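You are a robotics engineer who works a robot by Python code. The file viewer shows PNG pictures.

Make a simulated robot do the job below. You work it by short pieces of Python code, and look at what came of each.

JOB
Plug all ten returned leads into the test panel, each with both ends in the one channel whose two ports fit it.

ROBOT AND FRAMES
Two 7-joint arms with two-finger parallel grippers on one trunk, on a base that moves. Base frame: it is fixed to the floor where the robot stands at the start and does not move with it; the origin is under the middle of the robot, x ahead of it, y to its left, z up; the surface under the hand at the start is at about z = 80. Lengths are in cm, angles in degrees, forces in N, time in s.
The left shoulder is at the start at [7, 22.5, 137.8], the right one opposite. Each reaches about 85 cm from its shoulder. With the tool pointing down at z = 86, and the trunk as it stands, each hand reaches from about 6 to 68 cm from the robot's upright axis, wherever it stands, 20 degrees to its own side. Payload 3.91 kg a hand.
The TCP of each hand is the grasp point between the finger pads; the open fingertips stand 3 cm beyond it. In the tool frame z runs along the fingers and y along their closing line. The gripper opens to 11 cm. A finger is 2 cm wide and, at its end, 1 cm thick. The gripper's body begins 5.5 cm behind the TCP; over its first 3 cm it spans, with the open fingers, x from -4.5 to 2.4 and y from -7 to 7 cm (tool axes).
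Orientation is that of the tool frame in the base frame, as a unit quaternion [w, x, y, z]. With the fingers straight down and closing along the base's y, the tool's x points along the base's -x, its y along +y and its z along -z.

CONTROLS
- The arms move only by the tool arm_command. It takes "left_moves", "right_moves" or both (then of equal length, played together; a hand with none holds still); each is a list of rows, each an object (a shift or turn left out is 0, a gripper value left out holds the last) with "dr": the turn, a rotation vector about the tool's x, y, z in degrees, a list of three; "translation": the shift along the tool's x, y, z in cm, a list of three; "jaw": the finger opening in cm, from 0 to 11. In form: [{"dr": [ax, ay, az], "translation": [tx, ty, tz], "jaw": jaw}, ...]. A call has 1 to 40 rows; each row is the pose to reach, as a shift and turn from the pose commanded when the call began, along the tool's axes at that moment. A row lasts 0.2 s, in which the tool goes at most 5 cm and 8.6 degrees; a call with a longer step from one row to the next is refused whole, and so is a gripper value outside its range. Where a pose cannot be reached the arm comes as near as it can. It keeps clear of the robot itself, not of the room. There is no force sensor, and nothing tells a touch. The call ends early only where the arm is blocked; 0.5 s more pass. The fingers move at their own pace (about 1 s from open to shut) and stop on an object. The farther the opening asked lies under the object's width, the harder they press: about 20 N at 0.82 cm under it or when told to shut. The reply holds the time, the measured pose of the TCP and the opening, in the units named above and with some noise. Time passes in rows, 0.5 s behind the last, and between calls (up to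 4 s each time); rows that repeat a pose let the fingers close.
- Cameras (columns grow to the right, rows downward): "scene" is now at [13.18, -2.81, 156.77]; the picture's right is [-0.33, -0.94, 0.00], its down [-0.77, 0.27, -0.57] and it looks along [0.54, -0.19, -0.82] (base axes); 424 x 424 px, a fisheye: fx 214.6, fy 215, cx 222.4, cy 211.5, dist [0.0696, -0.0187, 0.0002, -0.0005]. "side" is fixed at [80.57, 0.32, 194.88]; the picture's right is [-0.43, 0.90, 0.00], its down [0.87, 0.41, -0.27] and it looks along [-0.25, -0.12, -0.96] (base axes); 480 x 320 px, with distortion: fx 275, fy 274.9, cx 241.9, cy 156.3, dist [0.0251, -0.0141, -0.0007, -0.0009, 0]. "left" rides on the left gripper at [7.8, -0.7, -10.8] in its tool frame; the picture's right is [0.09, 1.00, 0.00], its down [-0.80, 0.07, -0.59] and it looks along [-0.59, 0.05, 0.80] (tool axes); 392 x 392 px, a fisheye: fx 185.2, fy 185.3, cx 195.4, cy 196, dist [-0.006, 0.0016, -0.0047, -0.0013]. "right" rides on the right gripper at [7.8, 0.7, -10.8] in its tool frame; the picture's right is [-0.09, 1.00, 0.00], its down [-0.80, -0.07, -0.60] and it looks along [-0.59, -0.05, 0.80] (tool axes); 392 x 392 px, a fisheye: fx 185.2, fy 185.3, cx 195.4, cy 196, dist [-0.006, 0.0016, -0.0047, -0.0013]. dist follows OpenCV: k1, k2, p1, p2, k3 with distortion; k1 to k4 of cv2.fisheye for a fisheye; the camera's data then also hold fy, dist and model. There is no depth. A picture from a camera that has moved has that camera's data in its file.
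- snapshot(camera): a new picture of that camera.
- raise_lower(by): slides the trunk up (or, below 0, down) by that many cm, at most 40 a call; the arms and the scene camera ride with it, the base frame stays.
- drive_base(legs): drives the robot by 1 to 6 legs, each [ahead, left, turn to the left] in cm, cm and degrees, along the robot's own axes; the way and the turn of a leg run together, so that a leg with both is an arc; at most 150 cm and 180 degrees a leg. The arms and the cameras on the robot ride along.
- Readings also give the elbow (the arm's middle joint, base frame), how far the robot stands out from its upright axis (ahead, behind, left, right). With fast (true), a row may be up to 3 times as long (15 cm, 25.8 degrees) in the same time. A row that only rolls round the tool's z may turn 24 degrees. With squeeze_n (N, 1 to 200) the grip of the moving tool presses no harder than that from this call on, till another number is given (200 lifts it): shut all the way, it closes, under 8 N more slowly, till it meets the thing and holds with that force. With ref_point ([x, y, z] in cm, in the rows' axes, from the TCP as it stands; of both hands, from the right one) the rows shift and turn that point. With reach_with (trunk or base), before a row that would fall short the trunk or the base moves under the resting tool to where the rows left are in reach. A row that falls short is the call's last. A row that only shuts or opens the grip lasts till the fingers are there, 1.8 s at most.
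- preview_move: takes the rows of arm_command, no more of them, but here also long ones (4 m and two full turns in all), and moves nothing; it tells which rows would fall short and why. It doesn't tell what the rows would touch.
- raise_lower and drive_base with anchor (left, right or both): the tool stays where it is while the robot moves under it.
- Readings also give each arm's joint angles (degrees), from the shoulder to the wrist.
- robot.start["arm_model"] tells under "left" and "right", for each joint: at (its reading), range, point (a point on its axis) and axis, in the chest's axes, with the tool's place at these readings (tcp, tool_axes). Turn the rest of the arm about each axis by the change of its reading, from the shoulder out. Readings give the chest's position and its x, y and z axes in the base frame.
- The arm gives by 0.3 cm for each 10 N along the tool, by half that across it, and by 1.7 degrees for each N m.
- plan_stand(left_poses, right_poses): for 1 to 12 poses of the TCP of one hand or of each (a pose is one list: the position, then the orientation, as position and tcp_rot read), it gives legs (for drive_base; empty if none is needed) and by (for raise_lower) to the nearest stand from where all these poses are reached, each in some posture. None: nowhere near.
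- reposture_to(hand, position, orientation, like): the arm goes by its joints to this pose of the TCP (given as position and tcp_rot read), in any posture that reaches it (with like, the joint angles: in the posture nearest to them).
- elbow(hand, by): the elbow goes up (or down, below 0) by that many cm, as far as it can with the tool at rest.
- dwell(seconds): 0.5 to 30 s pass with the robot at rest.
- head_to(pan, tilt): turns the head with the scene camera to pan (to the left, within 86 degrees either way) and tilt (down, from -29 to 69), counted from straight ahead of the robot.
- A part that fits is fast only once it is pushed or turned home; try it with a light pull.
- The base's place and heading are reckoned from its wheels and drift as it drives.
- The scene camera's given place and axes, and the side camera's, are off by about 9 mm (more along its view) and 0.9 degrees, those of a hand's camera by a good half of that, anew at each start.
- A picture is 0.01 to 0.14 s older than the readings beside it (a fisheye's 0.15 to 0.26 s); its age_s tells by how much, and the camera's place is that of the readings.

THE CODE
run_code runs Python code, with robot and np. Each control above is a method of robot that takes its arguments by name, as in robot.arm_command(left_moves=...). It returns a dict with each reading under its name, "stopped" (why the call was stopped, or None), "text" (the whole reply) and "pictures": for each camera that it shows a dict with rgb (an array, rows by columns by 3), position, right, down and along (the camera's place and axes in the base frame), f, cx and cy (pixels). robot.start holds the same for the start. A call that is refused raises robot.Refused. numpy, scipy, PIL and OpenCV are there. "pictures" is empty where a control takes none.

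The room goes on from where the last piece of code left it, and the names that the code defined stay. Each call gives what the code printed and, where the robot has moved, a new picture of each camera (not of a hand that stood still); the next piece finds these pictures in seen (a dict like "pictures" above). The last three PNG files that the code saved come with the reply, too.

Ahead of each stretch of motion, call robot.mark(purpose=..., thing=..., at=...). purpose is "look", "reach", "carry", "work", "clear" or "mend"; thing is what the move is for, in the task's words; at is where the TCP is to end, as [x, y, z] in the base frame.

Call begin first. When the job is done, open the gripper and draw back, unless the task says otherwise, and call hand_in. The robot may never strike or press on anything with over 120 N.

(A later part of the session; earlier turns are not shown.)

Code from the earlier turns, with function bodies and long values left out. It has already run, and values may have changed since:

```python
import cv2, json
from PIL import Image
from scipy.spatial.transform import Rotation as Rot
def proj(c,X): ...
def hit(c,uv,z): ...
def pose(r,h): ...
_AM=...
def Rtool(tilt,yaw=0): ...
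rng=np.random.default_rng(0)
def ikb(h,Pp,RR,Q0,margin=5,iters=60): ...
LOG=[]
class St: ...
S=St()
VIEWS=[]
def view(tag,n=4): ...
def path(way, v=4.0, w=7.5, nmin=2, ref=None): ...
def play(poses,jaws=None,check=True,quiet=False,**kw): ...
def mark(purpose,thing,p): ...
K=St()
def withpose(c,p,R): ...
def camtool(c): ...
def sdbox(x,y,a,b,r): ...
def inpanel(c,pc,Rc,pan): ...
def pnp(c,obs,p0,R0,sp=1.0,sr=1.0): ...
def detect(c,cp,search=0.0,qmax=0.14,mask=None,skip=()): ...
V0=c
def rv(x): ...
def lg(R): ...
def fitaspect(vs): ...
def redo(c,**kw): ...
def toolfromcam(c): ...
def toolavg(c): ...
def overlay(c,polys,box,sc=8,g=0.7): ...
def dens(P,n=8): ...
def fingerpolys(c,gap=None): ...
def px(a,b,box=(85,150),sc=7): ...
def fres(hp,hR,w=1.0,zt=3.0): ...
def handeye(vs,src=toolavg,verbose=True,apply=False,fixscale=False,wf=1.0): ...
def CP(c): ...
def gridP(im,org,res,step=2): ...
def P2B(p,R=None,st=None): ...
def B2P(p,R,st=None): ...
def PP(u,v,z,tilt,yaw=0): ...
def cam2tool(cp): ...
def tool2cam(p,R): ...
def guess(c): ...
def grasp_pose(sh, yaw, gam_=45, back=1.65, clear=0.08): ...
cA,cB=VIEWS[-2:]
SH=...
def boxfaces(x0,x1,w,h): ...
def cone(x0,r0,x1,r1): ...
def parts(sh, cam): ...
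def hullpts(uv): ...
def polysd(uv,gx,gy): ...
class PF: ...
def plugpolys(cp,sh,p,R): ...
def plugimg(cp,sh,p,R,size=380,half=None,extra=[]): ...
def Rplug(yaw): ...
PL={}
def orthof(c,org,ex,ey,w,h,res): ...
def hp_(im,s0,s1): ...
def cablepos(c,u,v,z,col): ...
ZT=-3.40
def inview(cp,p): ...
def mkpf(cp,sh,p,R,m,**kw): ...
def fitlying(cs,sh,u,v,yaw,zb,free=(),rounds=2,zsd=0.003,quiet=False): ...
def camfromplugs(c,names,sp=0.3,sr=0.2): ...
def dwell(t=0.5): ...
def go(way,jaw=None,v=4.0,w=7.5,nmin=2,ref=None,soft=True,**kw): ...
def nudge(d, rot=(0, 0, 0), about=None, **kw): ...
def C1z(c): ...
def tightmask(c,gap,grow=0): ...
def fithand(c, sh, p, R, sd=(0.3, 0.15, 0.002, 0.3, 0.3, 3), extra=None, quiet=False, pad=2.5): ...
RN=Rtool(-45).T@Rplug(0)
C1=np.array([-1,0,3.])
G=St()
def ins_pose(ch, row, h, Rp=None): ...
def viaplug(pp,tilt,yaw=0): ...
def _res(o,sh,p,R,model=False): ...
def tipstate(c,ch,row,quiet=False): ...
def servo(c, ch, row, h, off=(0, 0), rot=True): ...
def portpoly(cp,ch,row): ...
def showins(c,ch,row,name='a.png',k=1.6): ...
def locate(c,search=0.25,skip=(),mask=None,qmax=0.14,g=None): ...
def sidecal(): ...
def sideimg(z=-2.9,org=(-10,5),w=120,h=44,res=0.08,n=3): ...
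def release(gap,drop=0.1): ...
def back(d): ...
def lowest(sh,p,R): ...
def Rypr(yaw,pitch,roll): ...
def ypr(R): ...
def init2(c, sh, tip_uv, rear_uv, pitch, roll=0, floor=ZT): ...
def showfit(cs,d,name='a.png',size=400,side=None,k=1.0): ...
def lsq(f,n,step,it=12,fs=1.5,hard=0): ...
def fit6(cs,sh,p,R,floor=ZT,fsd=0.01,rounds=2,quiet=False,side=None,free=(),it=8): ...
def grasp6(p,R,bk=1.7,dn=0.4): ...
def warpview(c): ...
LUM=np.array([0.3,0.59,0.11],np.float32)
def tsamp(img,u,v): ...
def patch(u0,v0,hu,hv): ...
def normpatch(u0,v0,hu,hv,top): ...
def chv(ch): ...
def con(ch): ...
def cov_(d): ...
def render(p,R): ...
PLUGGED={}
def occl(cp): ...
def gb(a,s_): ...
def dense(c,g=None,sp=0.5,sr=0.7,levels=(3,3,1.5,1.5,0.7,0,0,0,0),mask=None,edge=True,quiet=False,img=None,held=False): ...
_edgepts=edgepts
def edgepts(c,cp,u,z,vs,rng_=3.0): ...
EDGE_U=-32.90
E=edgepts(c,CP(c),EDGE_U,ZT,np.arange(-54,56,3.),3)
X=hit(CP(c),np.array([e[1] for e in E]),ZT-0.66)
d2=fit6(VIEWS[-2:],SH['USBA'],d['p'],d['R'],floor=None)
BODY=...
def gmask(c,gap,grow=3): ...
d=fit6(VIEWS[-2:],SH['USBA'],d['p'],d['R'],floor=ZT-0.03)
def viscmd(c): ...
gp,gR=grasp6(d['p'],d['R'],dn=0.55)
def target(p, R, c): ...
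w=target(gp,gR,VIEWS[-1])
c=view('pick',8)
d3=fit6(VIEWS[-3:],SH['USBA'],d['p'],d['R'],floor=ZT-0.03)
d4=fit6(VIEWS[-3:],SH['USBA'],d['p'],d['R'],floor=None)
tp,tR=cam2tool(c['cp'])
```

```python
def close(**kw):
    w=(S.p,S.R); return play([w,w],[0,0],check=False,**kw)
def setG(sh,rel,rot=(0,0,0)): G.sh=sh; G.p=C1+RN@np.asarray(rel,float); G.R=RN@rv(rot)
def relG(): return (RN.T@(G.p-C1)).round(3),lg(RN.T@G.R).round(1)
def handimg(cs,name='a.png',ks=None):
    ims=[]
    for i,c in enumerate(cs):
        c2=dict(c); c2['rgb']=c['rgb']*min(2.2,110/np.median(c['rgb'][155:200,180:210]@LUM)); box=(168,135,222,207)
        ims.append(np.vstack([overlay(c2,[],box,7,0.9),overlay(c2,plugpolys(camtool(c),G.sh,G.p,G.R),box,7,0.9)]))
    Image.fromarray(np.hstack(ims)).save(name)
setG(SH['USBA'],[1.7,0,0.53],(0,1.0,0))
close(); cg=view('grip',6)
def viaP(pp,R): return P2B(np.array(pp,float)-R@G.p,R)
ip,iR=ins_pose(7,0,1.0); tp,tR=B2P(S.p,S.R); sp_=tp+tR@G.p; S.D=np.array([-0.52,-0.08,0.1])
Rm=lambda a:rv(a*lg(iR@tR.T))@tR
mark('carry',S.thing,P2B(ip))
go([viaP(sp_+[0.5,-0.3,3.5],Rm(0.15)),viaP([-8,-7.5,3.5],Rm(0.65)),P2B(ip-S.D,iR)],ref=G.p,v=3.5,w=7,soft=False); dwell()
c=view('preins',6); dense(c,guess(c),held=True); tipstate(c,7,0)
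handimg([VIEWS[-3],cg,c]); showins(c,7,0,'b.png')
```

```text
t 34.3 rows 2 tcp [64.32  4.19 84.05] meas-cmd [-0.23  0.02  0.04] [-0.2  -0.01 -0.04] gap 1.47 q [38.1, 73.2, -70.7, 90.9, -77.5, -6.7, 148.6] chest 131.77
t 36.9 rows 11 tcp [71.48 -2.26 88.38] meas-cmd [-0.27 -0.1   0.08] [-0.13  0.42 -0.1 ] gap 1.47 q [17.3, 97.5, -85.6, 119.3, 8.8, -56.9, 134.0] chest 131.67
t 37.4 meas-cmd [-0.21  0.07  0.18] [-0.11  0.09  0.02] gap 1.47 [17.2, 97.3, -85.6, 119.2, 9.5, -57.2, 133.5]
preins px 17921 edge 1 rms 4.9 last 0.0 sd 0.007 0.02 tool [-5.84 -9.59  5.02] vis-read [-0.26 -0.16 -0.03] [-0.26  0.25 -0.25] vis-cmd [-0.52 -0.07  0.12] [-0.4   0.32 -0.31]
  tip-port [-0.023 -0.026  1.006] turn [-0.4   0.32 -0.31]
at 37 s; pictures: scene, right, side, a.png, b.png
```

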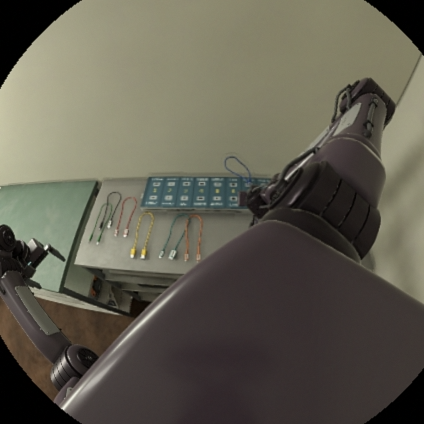

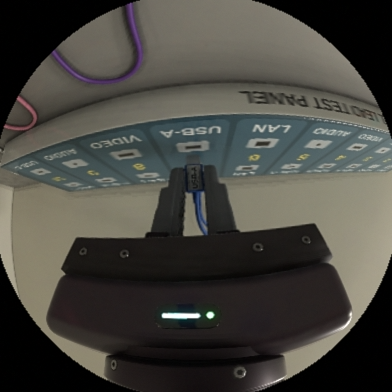

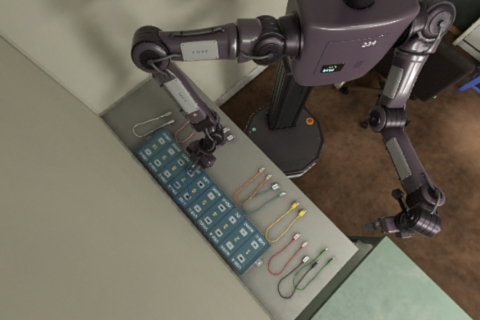

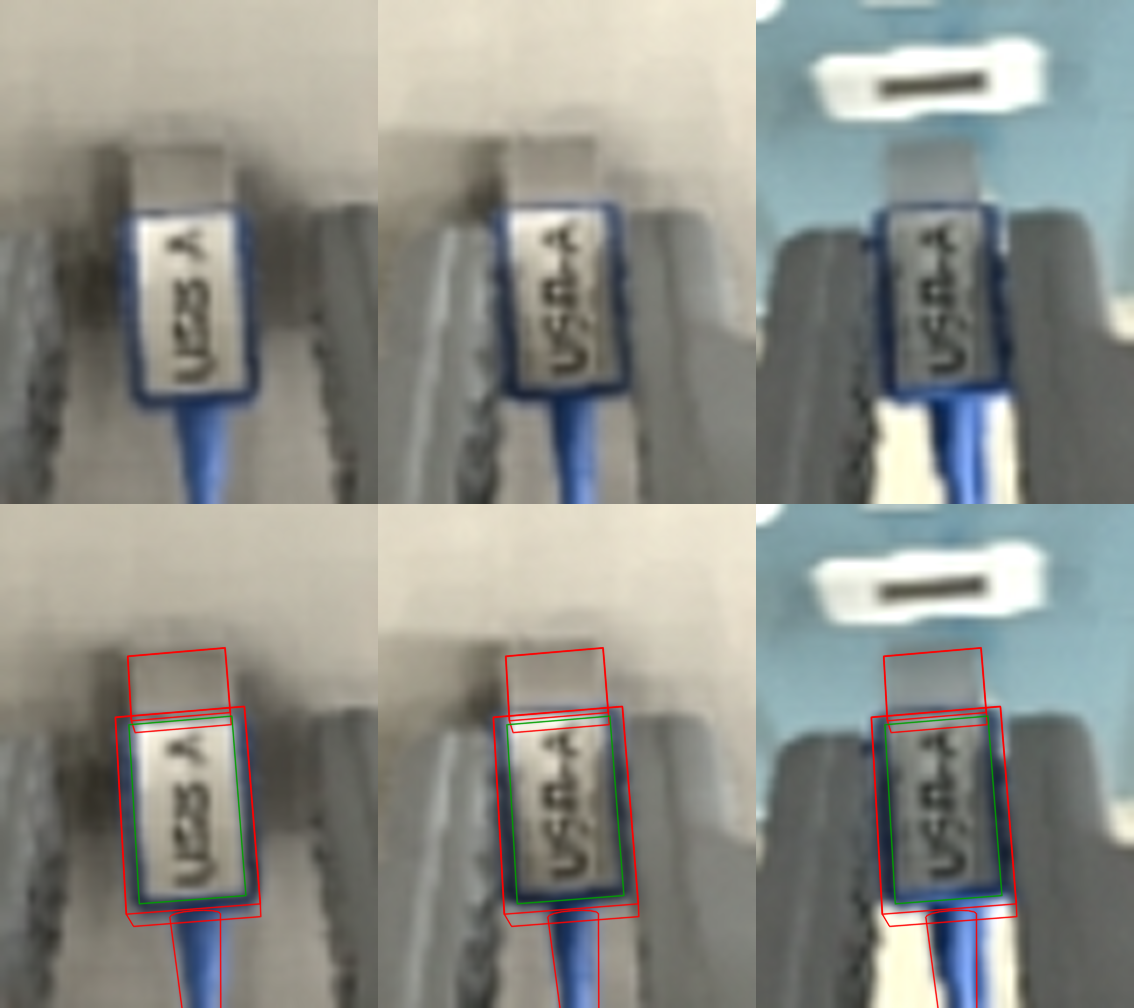

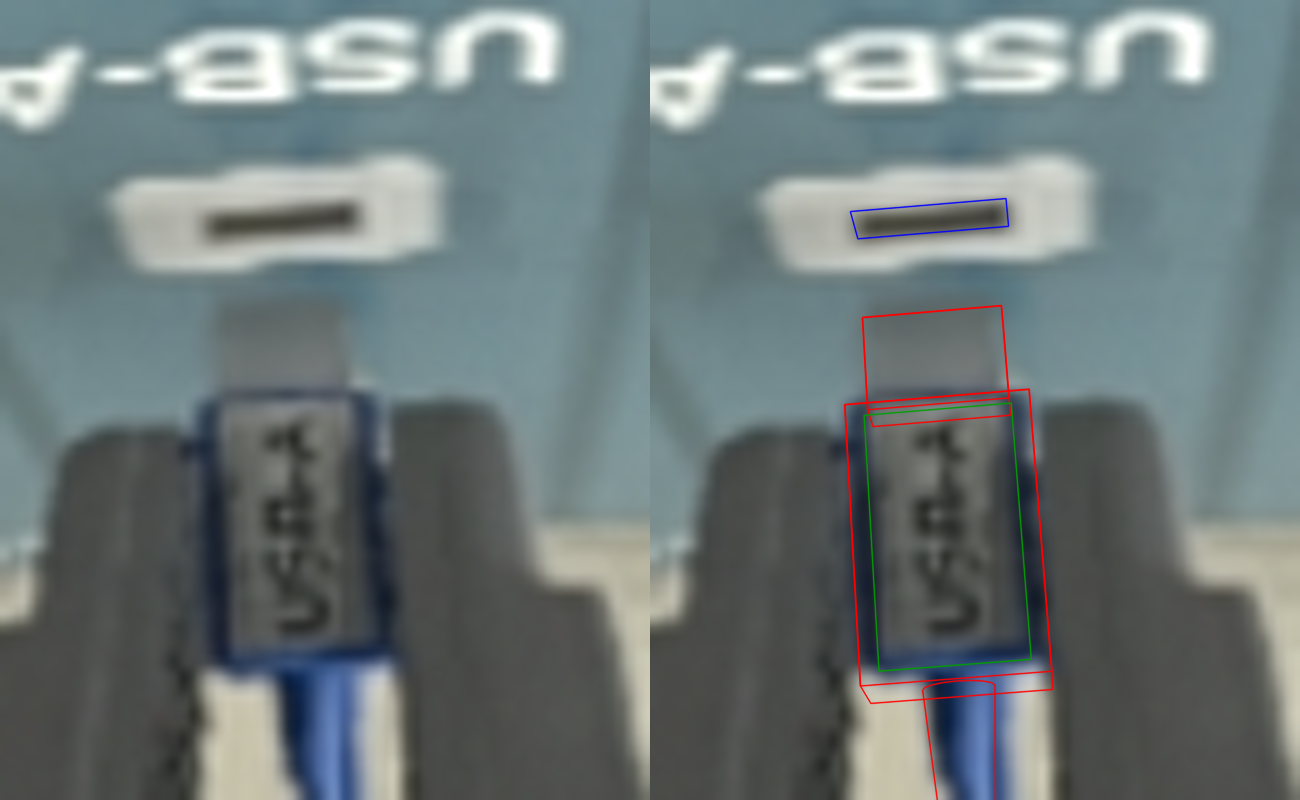

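```python
cg=VIEWS[-2]; dense(cg,VIEWS[-3]['cp']); print((cam2tool(cg['cp'])[0]-cam2tool(VIEWS[-3]['cp'])[0]).round(3))
tp,tR=cam2tool(cg['cp']); print('rel C1',(RN.T@(tR.T@(d3['p']-tp)-C1)).round(3))
for c in VIEWS[-3:]:
    p,R=fithand(c,G.sh,G.p,G.R,sd=(0.3,0.15,0.002,0.3,0.3,1)); 
```

```text
grip px 4912 edge 0 rms 3.4 last 0.0 sd 0.028 0.08 tool [-12.96  -3.23   0.7 ] vis-read [-0.13  0.    0.03] [-0.09  0.07  0.05] vis-cmd [-0.38  0.02  0.09] [-0.29  0.08  0.02]
[0.054 0.08  0.004]
rel C1 [1.767 0.012 0.553]
in hand: change [ 0.007 -0.037 -0.001 -0.068  0.106  0.413] rms 0.48 shoulder in tool [0.581 0.037 3.833]
in hand: change [ 0.08   0.011 -0.     0.212  0.069 -0.064] rms 0.44 shoulder in tool [ 0.632 -0.011  3.885]
in hand: change [ 0.202  0.055 -0.    -0.094 -0.283  3.757] rms 0.66 shoulder in tool [ 0.717 -0.055  3.973]
at 37 s; pictures: none, as the robot has not moved
```

```python
setG(SH['USBA'],[1.775,0.005,0.545],(0,1.0,0)); c=VIEWS[-1]; tipstate(c,7,0)
S.D=viscmd(c)
def start_in(c,ch,row,depth=0.4,off=(0,0)):
    e,er=tipstate(c,ch,row,True); w0=servo(c,ch,row,max(0.25,e[2]*0.45),off); w=servo(c,ch,row,-depth,off); mark('work',S.thing,w[0]-[0,0,G.sh['Lt']-depth])
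    S.depthcmd=depth; S.free=(pose(S.r,'right')[0]-S.p)
    go([w0,w],v=0.5); c=view('in',5); x=VIEWS[-2]; gx=guess(x); g=guess(c); dense(c,(g[0]+x['cp'][0]-gx[0],x['cp'][1]@gx[1].T@g[1]),held=True); tipstate(c,ch,row); return c
c=start_in(c,7,0); showins(c,7,0)
```

```text
tip-port [-0.04  -0.032  0.932] turn [-0.4   0.32 -0.31]
t 38.5 rows 5 tcp [71.58 -2.04 87.23] meas-cmd [-0.19  0.13  0.27] [ 0.02 -0.37 -0.02] gap 1.47 q [15.6, 94.7, -86.4, 116.8, 15.3, -57.2, 129.9] chest 131.63
in px 15340 edge 2 rms 4.7 last 0.001 sd 0.008 0.03 tool [-5.79 -9.53  3.96] vis-read [-0.27 -0.12  0.17] [-0.3   0.09 -0.18] vis-cmd [-0.48  0.    0.4 ] [-0.29 -0.3  -0.19]
  tip-port [ 0.082  0.082 -0.097] turn [ 0.11 -0.62  0.13]
at 39 s; pictures: scene, right, side, a.png
```

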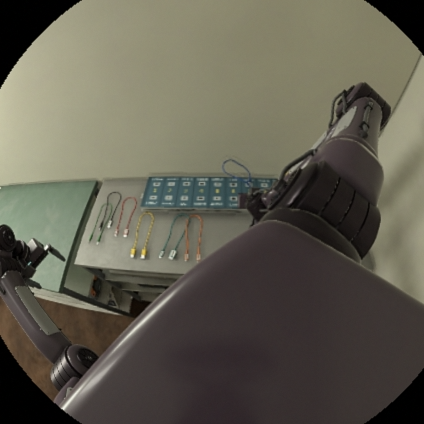

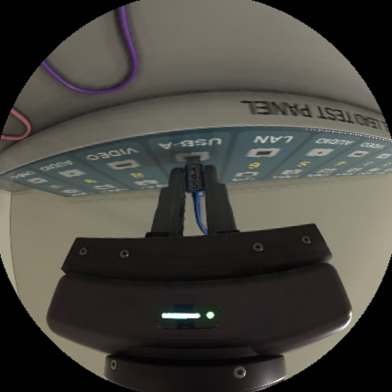

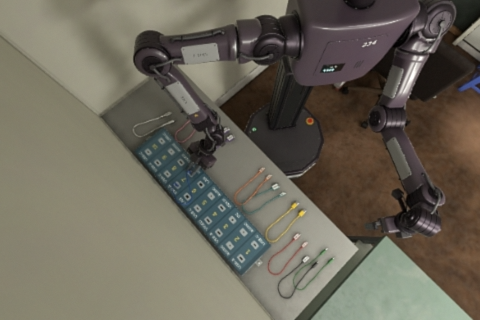

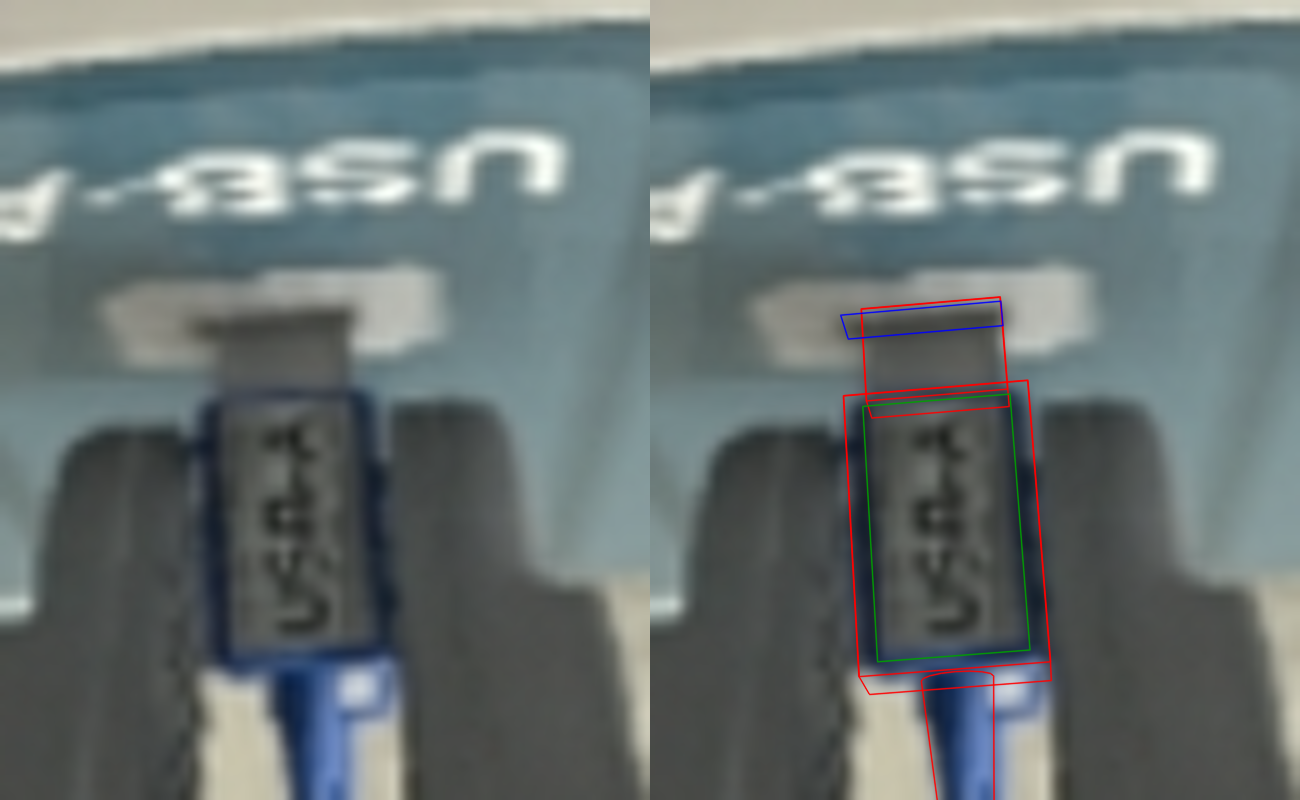

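```python
def relook(tag,ch,row,n=5):
    c=view(tag,n); x=VIEWS[-2]; gx=guess(x); g=guess(c); dense(c,(g[0]+x['cp'][0]-gx[0],x['cp'][1]@gx[1].T@g[1]),held=True); tipstate(c,ch,row); return c
go([nudge([-0.09,-0.09,0]),nudge([-0.09,-0.09,-0.3])],v=0.3); c=relook('in2',7,0); showins(c,7,0)
```

```text
t 39.2 rows 3 tcp [71.41 -2.14 86.94] meas-cmd [-0.27  0.12  0.28] [ 0.09 -0.73 -0.02] gap 1.47 q [15.3, 94.2, -86.6, 116.4, 16.5, -57.5, 129.1] chest 131.62
in2 px 14796 edge 1 rms 4.7 last 0.001 sd 0.008 0.03 tool [-5.81 -9.56  3.8 ] vis-read [-0.19 -0.    0.22] [-0.2   0.17 -0.19] vis-cmd [-0.42  0.06  0.54] [-0.2  -0.57 -0.25]
  tip-port [ 0.078  0.054 -0.242] turn [ 0.2  -0.88  0.07]
at 39 s; pictures: scene, side, a.png
```

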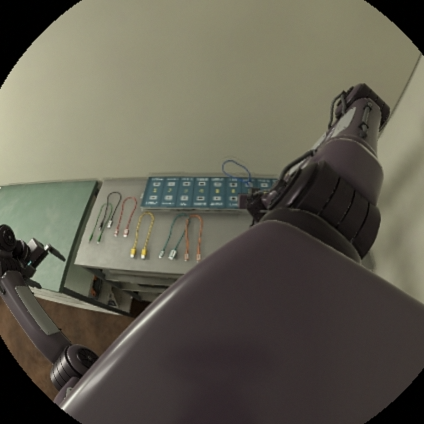

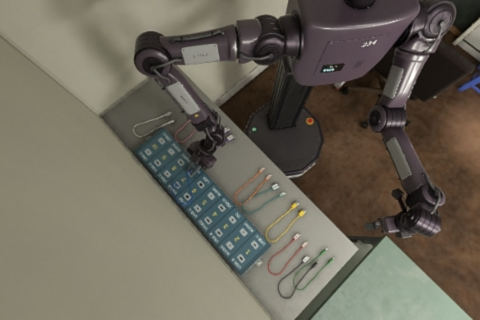

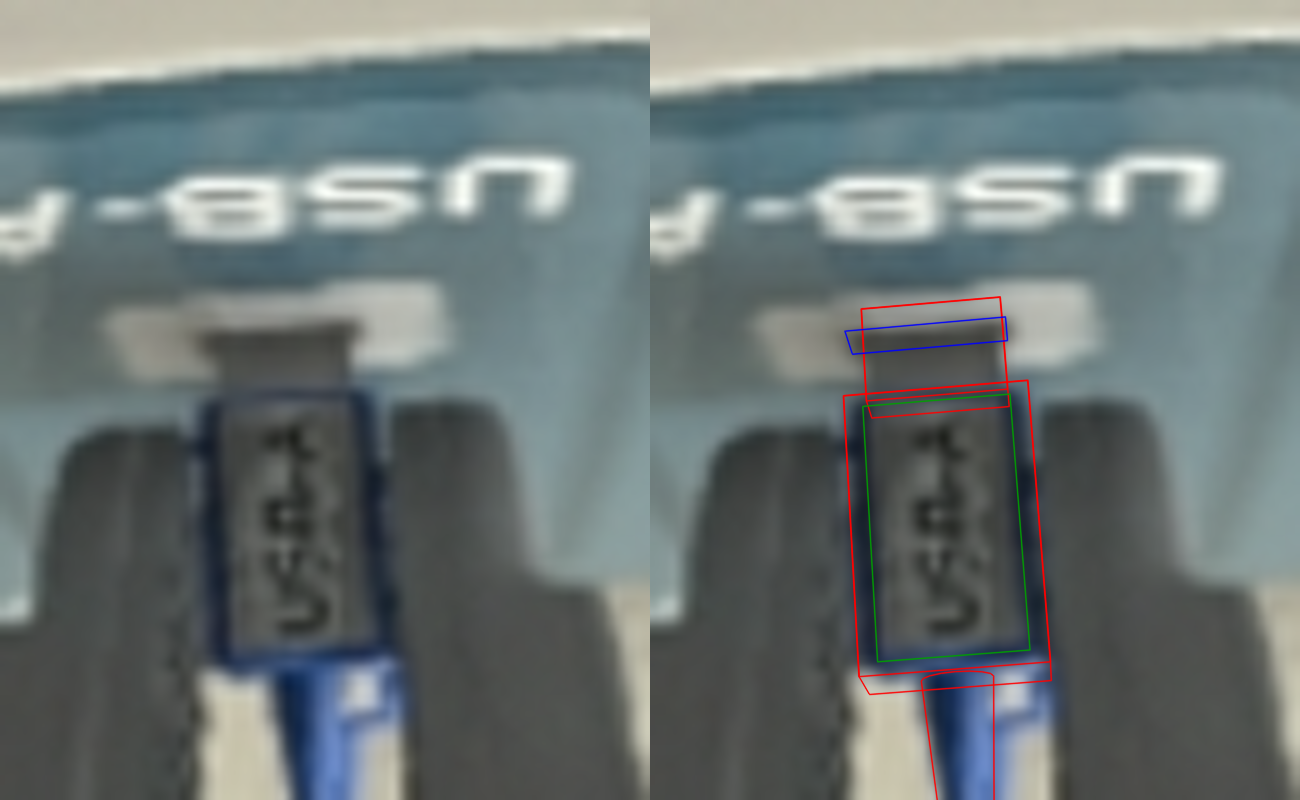

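```python
go([nudge([0.03,0,-0.85],(0,0.7,0),about=G.p+G.R[:,0]*0.5)],v=0.4); c=relook('home',7,0); showins(c,7,0)
```

```text
t 40.3 rows 5 tcp [71.5  -2.13 86.56] meas-cmd [-0.26  0.12  0.72] [ 0.04 -1.07 -0.37] gap 1.47 q [15.4, 93.5, -86.4, 115.4, 15.1, -57.0, 130.4] chest 131.69
home px 13391 edge 0 rms 4.7 last 0.001 sd 0.009 0.03 tool [-5.81 -9.56  3.24] vis-read [-0.22 -0.04  0.04] [-0.18  0.05 -0.1 ] vis-cmd [-0.49  0.06  0.8 ] [-0.16 -1.04 -0.52]
  tip-port [ 0.068  0.042 -0.813] turn [ 0.24 -0.66 -0.21]
at 40 s; pictures: scene, right, side, a.png
```

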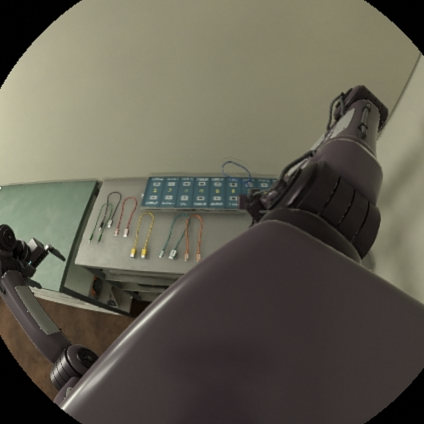

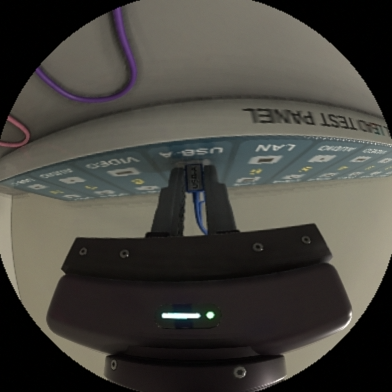

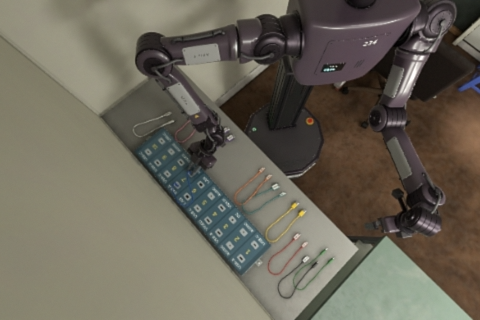

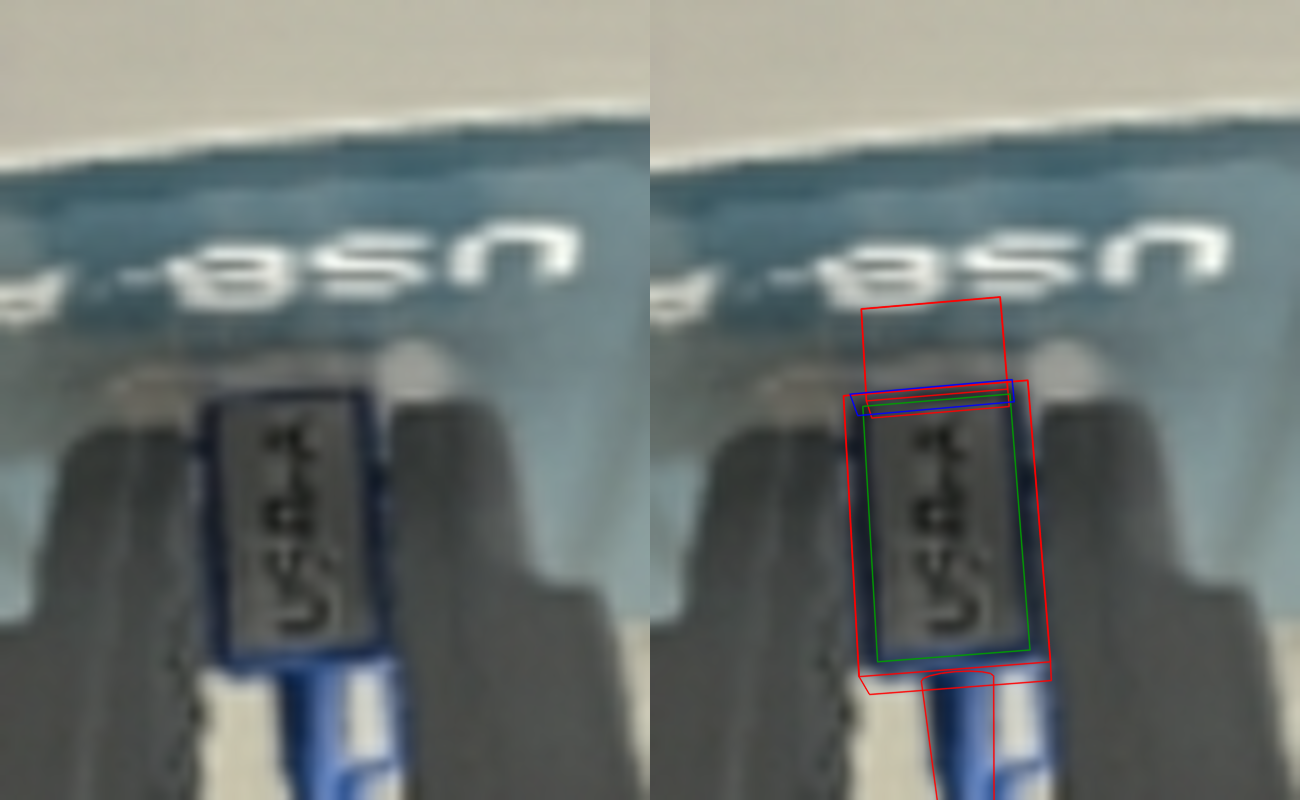

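```python
go([nudge([0,0,-0.2])],nmin=1); c=relook('home2',7,0)
go([nudge([-0.03,0,1.03])],v=0.8); c=relook('pull',7,0); showins(c,7,0)
```

```text
t 40.8 rows 2 tcp [71.48 -2.13 86.53] meas-cmd [-0.27  0.13  0.89] [ 0.01 -1.49 -0.43] gap 1.47 q [15.3, 93.2, -86.5, 115.2, 15.6, -57.3, 130.1] chest 131.68
home2 px 13259 edge 0 rms 4.6 last 0.001 sd 0.009 0.03 tool [-5.82 -9.56  3.23] vis-read [-0.23 -0.02  0.1 ] [-0.17  0.21 -0.13] vis-cmd [-0.49  0.06  0.99] [-0.17 -1.23 -0.63]
  tip-port [ 0.072  0.04  -0.82 ] turn [ 0.23 -0.85 -0.32]
t 41.5 rows 3 tcp [71.58 -2.16 86.64] meas-cmd [-0.15  0.1  -0.03] [ 0.12 -0.02 -0.12] gap 1.47 q [15.7, 94.5, -86.2, 116.3, 13.1, -56.3, 131.6] chest 131.62
pull px 13511 edge 1 rms 4.6 last 0.001 sd 0.009 0.03 tool [-5.79 -9.56  3.23] vis-read [-0.33 -0.01 -0.05] [-0.3  -0.75 -0.32] vis-cmd [-0.44  0.06 -0.03] [-0.25 -0.81 -0.47]
  tip-port [ 0.069  0.039 -0.828] turn [ 0.15 -0.43 -0.16]
at 42 s; pictures: scene, side, a.png
```

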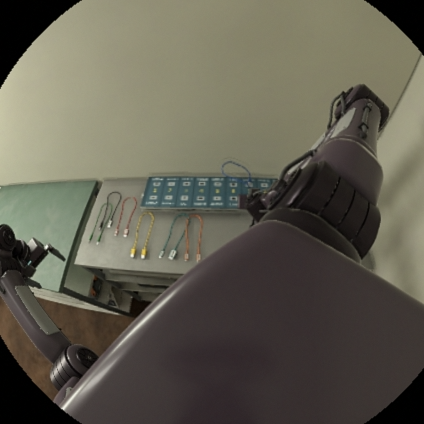

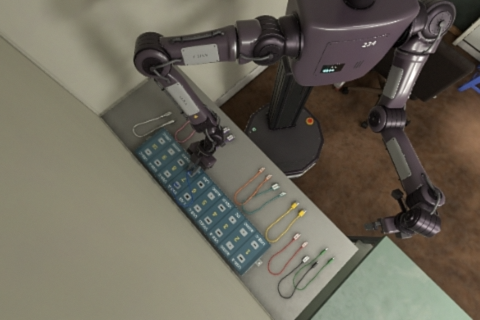

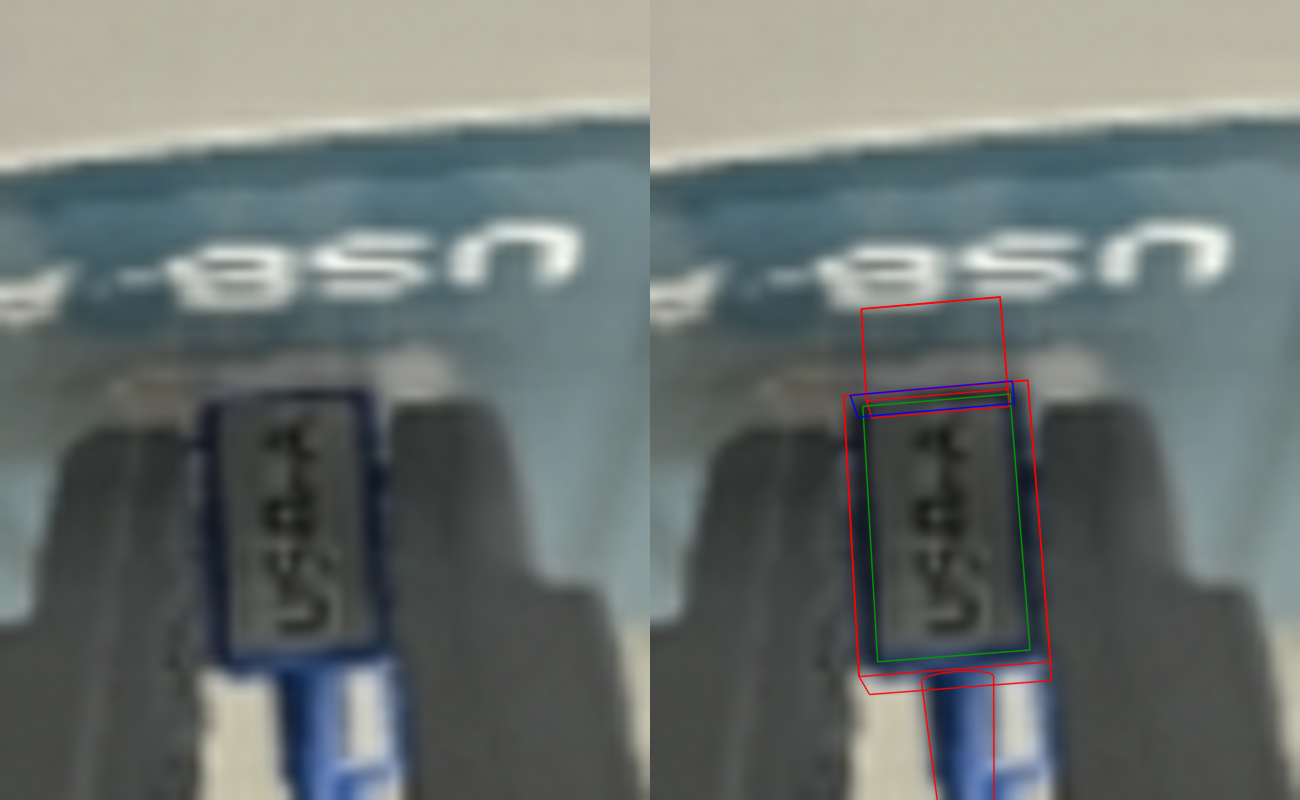

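```python
PLUGGED[(7,0)]='blue'
def inP(x): pp,pR=K.pan[S.stand]; return pR.T@(np.asarray(x)-pp)
for r in LOG[3:]:
    if r['t'] in(9.9,11.4,14.0,15.2,20.8,29.3,31.4,32.6,36.9): print(r['t'],inP(r['right_position']).round(0),'elbow',inP(r['right_elbow']).round(0),r['stands out'])
print('base',inP([13.36,-0.74,0]).round(1))
c=[x for x in VIEWS if x['tag']=='B'][0]; print('corner',hit(CP(c),np.array([104/3,611/3]),ZT).round(1))
print(hit(CP(V0),np.array([[55,80],[56,196]],float),ZT).round(1))
def chestframe(r=None):
    r=r or S.r; return np.array(r['chest position']),Rot.from_matrix(np.array(r['chest axes']).T).as_matrix()
def sweep(pP,RP,n=150,margin=3):
    cp_,cR=chestframe(); p,R=P2B(pP,RP); m=_AM['right']
    Q0=rng.uniform(m['rng'][:,0],m['rng'][:,1],(n,7)); Q0[:n//2]=np.array(S.r['right_joint angles'])+rng.normal(0,30,(n//2,7))
    Q,e,pts=ikb('right',np.tile(cR.T@(p-cp_),(n,1)),np.tile(cR.T@R,(n,1,1)),Q0,margin); ok=(e<0.1)&(Q[:,6]>0)&(Q[:,0]<120)
    El=np.array([inP(cp_+cR@x) for x in pts[ok,3]]); Q=Q[ok]
    if not ok.any(): print('  none'); return
    o=np.argsort(Q[:,2]); 
    for i in o[np.linspace(0,len(o)-1,5).astype(int)]: print('  ',Q[i].round(0),'elbow',El[i].round(0))
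for nm,p,R in(('pink pick',[-23.2,-29.6,-0.57],Rtool(-45,8)),('ch10 back',[1.2,-28.8,3.1],Rtool(45)),('ch10 front',[-6,-28.8,3.1],Rtool(45)),('white pick',[-11.5,-39,-0.5],Rtool(-42,-17))):
    print(nm); sweep(np.array(p),R)
```

```text
9.9 [-1. -7.  7.] elbow [-16. -24.  53.] [65.4, 26.5, 28.6, 59.6]
11.4 [-14.  -5.  12.] elbow [-17. -24.  59.] [65.4, 26.5, 28.7, 58.0]
14.0 [-25.  -4.   4.] elbow [-18. -25.  40.] [65.4, 26.5, 28.7, 58.2]
15.2 [-25.  -4.  -1.] elbow [-17. -24.  37.] [65.4, 26.5, 28.7, 57.2]
20.8 [  1. -10.   6.] elbow [-16. -25.  52.] [65.4, 26.5, 28.6, 61.0]
29.3 [ -8. -11.  12.] elbow [-20. -25.  63.] [65.4, 26.5, 28.7, 56.0]
31.4 [-15.  -3.   4.] elbow [-14. -21.  41.] [65.3, 26.5, 28.7, 58.0]
32.6 [-13.  -3.   1.] elbow [-14. -20.  41.] [65.4, 26.5, 28.7, 57.3]
36.9 [ -6. -10.   5.] elbow [-17. -27.  50.] [65.4, 26.5, 28.7, 59.1]
base [-64.4  -3.6 -83.4]
corner [  9.4 -58.7  -3.4]
[[-31.9 -58.2  -3.4]
 [  9.4 -60.1  -3.4]]
pink pick
   [  68.   89. -144.   83.  -51.   37.  123.] elbow [-16. -26.  46.]
   [  37.   89. -113.   83.  -52.   36.  122.] elbow [-16. -27.  46.]
   [  4.  89. -79.  82. -52.  36. 122.] elbow [-16. -27.  46.]
   [-29.  89. -46.  82. -53.  36. 121.] elbow [-16. -27.  46.]
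   [-55.  70.   5.  75. -81.  16. 106.] elbow [-22. -32.  41.]
ch10 back
   [  66.  109. -144.   96.   24.  -26.  122.] elbow [-22. -34.  50.]
   [  30.  101. -120.   96.   30.  -30.  133.] elbow [-18. -29.  51.]
   [   8.  100. -101.   96.   32.  -32.  137.] elbow [-17. -28.  51.]
   [-37. 102. -64.  95.  35. -35. 146.] elbow [-15. -24.  51.]
   [ 97.  62. 142.  95.  40. -45. 168.] elbow [-12. -15.  48.]
ch10 front
   [  49.  104. -144.  105.   42.  -34.  121.] elbow [-20. -31.  51.]
   [  22.   99. -123.  104.   45.  -37.  127.] elbow [-18. -29.  51.]
   [  -5.   98. -100.  104.   47.  -39.  130.] elbow [-17. -27.  51.]
   [-47. 100. -63. 104.  50. -43. 136.] elbow [-15. -24.  50.]
   [  1. -13. 105. 104. -50. -43.   2.] elbow [-46.  -8.  19.]
white pick
   [   6.   78. -110.   40.    7.   79.  169.] elbow [-17. -26.  40.]
   [   8.   78. -109.   40.   -4.   79.  160.] elbow [-17. -26.  40.]
   [   9.   76. -105.   37.  -23.   79.  144.] elbow [-17. -26.  39.]
   [   9.   71. -104.   28.  -41.   82.  127.] elbow [-18. -25.  37.]
   [ -11.   46.  104.   18.  -51. -112.   28.] elbow [-25. -27.  29.]
at 42 s; pictures: none, as the robot has not moved
```

```python
c=[x for x in VIEWS if x['tag']=='grip'][0]; c2=dict(c); print('ref',cam2tool(c['cp'])[0].round(2),C1z(c)); dense(c2,guess(c2),sr=0.2); print(C1z(c2))
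release(3.0)
S.thing='the pink USB-A to audio lead'
PL['pinkA']=fitlying([V0,cA,cB,VIEWS[[x['tag'] for x in VIEWS].index('B')+1]],SH['USBA'],-26.2,-29.9,7.7,ZT); d=PL['pinkA']
gp,gR=grasp_pose((d['u'],d['v']),d['yaw'],back=1.7,clear=0.0); S.D=np.array([-0.35,0.0,0.08])
w1=back(4); w2=PP(-18,-20,8,0,4); w3=P2B(gp+[0.3,0,3.5]-S.D,gR); mark('reach',S.thing,P2B(gp))
go([w1,w2,w3],jaw=3.2); c=view('prepick',6); dense(c,guess(c),sr=0.3)
d2=fitlying([c],SH['USBA'],d['u'],d['v'],d['yaw'],ZT); showfit([c],d2)
```

```text
ref [-25.55  -4.13  -0.57] 0.013800681053061759
grip px 102 edge 13 rms 0.0 last 0.0 sd 0.5 0.2 tool [-25.5   -4.17  -0.59] vis-read [-0.07  0.01  0.04] [0.03 0.   0.06] vis-cmd [-0.27 -0.03  0.14] [-0.14  0.1   0.1 ]
-0.015438046509399506
t 42.5 rows 2 tcp [71.47 -2.17 86.62] meas-cmd [-0.26  0.09  0.05] [-0.02  0.17 -0.18] gap 2.97 q [15.7, 94.6, -86.2, 116.2, 12.8, -56.1, 131.9] chest 131.8
u -26.342 v -30.114 yaw 7.6 bottom -3.398 axis -2.996 top -2.593 {} rms 0.50 sd [0.007 0.007 0.177 0.003] 4
t 46.0 rows 16 tcp [ 54.07 -22.12  86.33] meas-cmd [-0.25  0.08  0.08] [-0.05  0.16 -0.11] gap 3.17 q [1.3, 96.0, -77.0, 88.7, -50.9, 37.7, 123.3] chest 131.77
prepick px 819 edge 13 rms 6.0 last 0.0 sd 0.122 0.23 tool [-23.01 -29.56   2.91] vis-read [-0.07  0.09  0.01] [0.15 0.08 0.07] vis-cmd [-0.4   0.14  0.06] [0.07 0.28 0.05]
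u -26.249 v -30.064 yaw 8.6 bottom -3.401 axis -2.998 top -2.596 {} rms 0.51 sd [0.005 0.005 0.114 0.003] 1
at 46 s; pictures: scene, right, side, a.png
```

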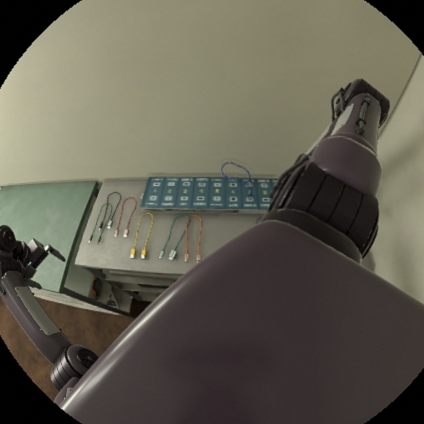

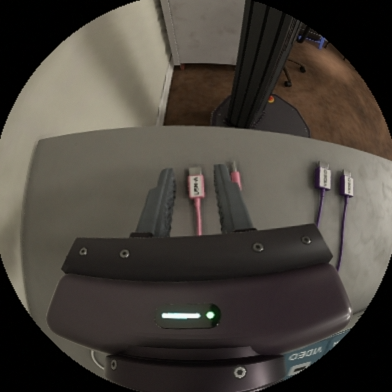

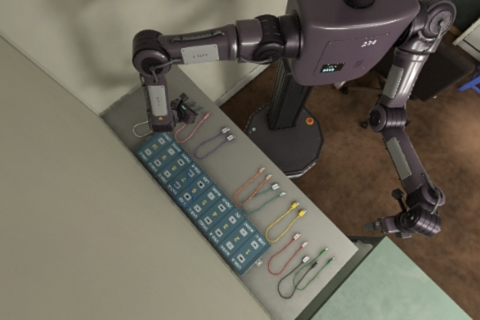

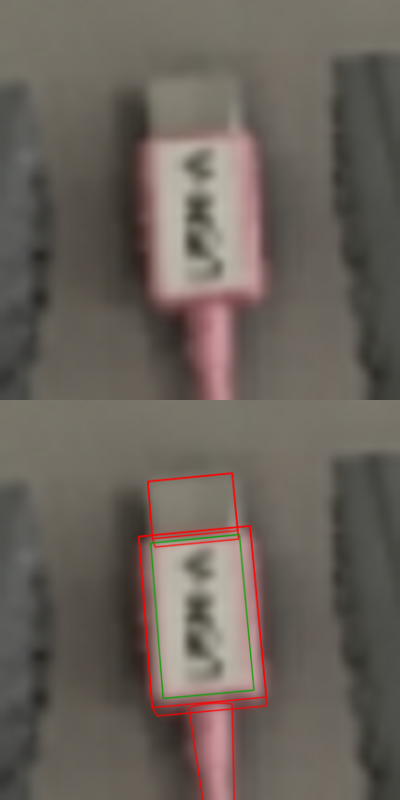

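```python
def descend_close(w,v=1.6):
    ps=path([w],v); (p0,R0),(p1,R1)=ps[-2],ps[-1]; a=0.08
    ps=ps[:-1]+[(p1+a*(p0-p1),rv(a*lg(R0@R1.T))@R1),(p1,R1),(p1,R1)]
    return play(ps,[None]*(len(ps)-1)+[0])
def flatgrasp(c,d,bk=1.7,press=0.10):
    gp,gR=grasp_pose((d['u'],d['v']),d['yaw'],back=bk,clear=0.0)
    t=cam2tool(c['cp']); cm=B2P(*c['cmd'],c['stand']); D=t[0]-cm[0]; D[2]=0.5*D[2]+0.5*0.07+press
    w=P2B(gp-D,gR); mark('reach',S.thing,w[0]); descend_close(w)
c=VIEWS[-1]; flatgrasp(c,d2)
cg=view('grip',6); dense(cg,guess(cg),sr=0.2); print('C1z',C1z(cg))
c2=dict(cg); camfromplugs(c2,['purpL','purpR','pinkJ'],sr=0.012); print('C1z',C1z(c2))
setG(SH['USBA'],[1.7,0,0.39],(0,0.3,0)); G.p,G.R=fithand(cg,G.sh,G.p,G.R,sd=(0.3,0.05,0.002,0.3,0.3,0.5)); print(relG()); handimg([cg])
```

```text
t 47.9 rows 6 tcp [ 53.97 -22.35  82.81] meas-cmd [-0.19 -0.11  0.15] [-0.07  0.22 -0.21] gap 1.48 q [0.9, 88.9, -76.3, 81.6, -52.3, 36.2, 121.0] chest 131.76
grip px 173 edge 11 rms 0.0 last 0.0 sd 0.5 0.2 tool [-23.07 -29.8   -0.53] vis-read [-0.09  0.01  0.07] [0.04 0.01 0.06] vis-cmd [-0.31 -0.06  0.21] [-0.06  0.2  -0.14]
C1z 0.044563566358658324
grip shift [-0.183  0.076 -0.093  0.014  0.001  0.001] sd [0.005 0.004 0.005 0.011 0.011 0.01 ] tool [-23.26 -29.72  -0.63] vis-cmd [-0.49  0.01  0.11] [-0.05  0.21 -0.14]
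C1z -0.048503356876158144
in hand: change [-0.006  0.013 -0.    -0.088 -0.09  -0.287] rms 0.52 shoulder in tool [ 0.474 -0.013  3.923]
(array([1.694, 0.013, 0.39 ]), array([-0.1,  0.2, -0.3]))
at 48 s; pictures: scene, right, side, a.png
```

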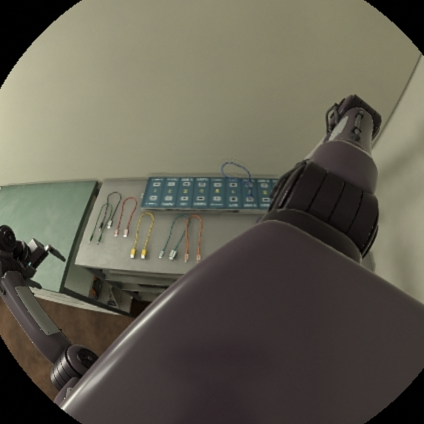

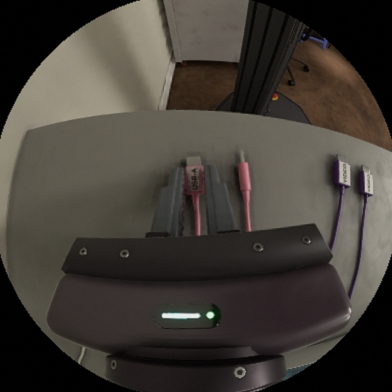

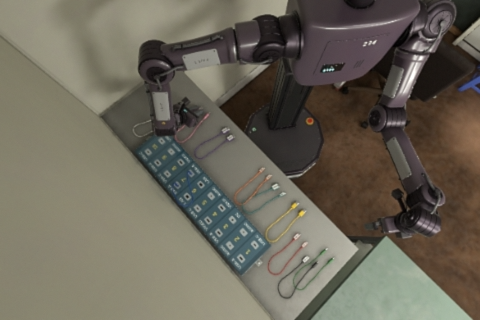

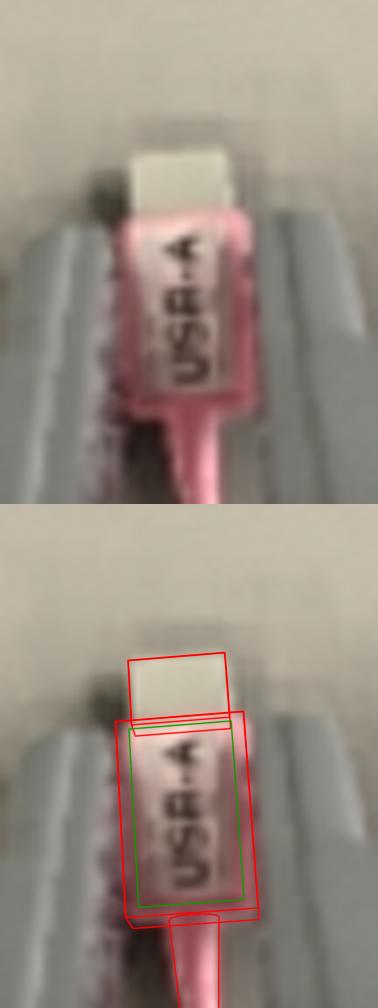

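```python
YOFF=0.04
def carry(ch,row,vias,h=0.9,v=3.5,w=7,Rp=None):
    # vias: (shoulder's place in the panel's frame, share of the turn)
    ip,iR=ins_pose(ch,row,h,Rp); tp,tR=B2P(S.p,S.R); Rm=lambda a:rv(a*lg(iR@tR.T))@tR
    mark('carry',S.thing,P2B(ip))
    go([viaP(p,Rm(a) if np.isscalar(a) else a) for p,a in vias]+[P2B(ip-S.DI+[0,YOFF,0],rv(-S.DR)@iR)],ref=G.p,v=v,w=w,soft=False); dwell()
    c=view('preins',6); dense(c,guess(c),held=True); tipstate(c,ch,row); return c
def shoulder(): tp,tR=B2P(S.p,S.R); return tp+tR@G.p
S.DI=np.array([-0.5,-0.05,0.1]); S.DR=np.array([-0.35,0,-0.2])
sp_=shoulder()
c=carry(9,1,[(sp_+[1,0,3],0.1),([-13,-29.5,4],0.6),([-2,-26,3.3],0.92)])
handimg([cg,c]); Image.fromarray(sideimg()).save('b.png')
```

```text
t 51.6 rows 16 tcp [ 78.41 -14.76  88.11] meas-cmd [-0.25  0.21 -0.06] [-0.01  0.03 -0.09] gap 1.47 q [20.4, 103.4, -101.3, 104.3, 21.7, -36.2, 133.2] chest 131.76
t 52.2 meas-cmd [-0.24  0.17 -0.05] [-0.01  0.03 -0.09] gap 1.47 [20.4, 103.4, -101.4, 104.2, 21.8, -36.1, 133.2]
preins px 37719 edge 2 rms 5.7 last 0.002 sd 0.005 0.02 tool [  1.08 -22.3    4.85] vis-read [-0.32 -0.09  0.15] [-0.19 -0.07 -0.17] vis-cmd [-0.6  -0.02  0.08] [-0.27 -0.04 -0.31]
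  tip-port [-0.093  0.073  0.885] turn [ 0.08 -0.05 -0.11]
at 56 s; pictures: scene, right, side, a.png, b.png
```

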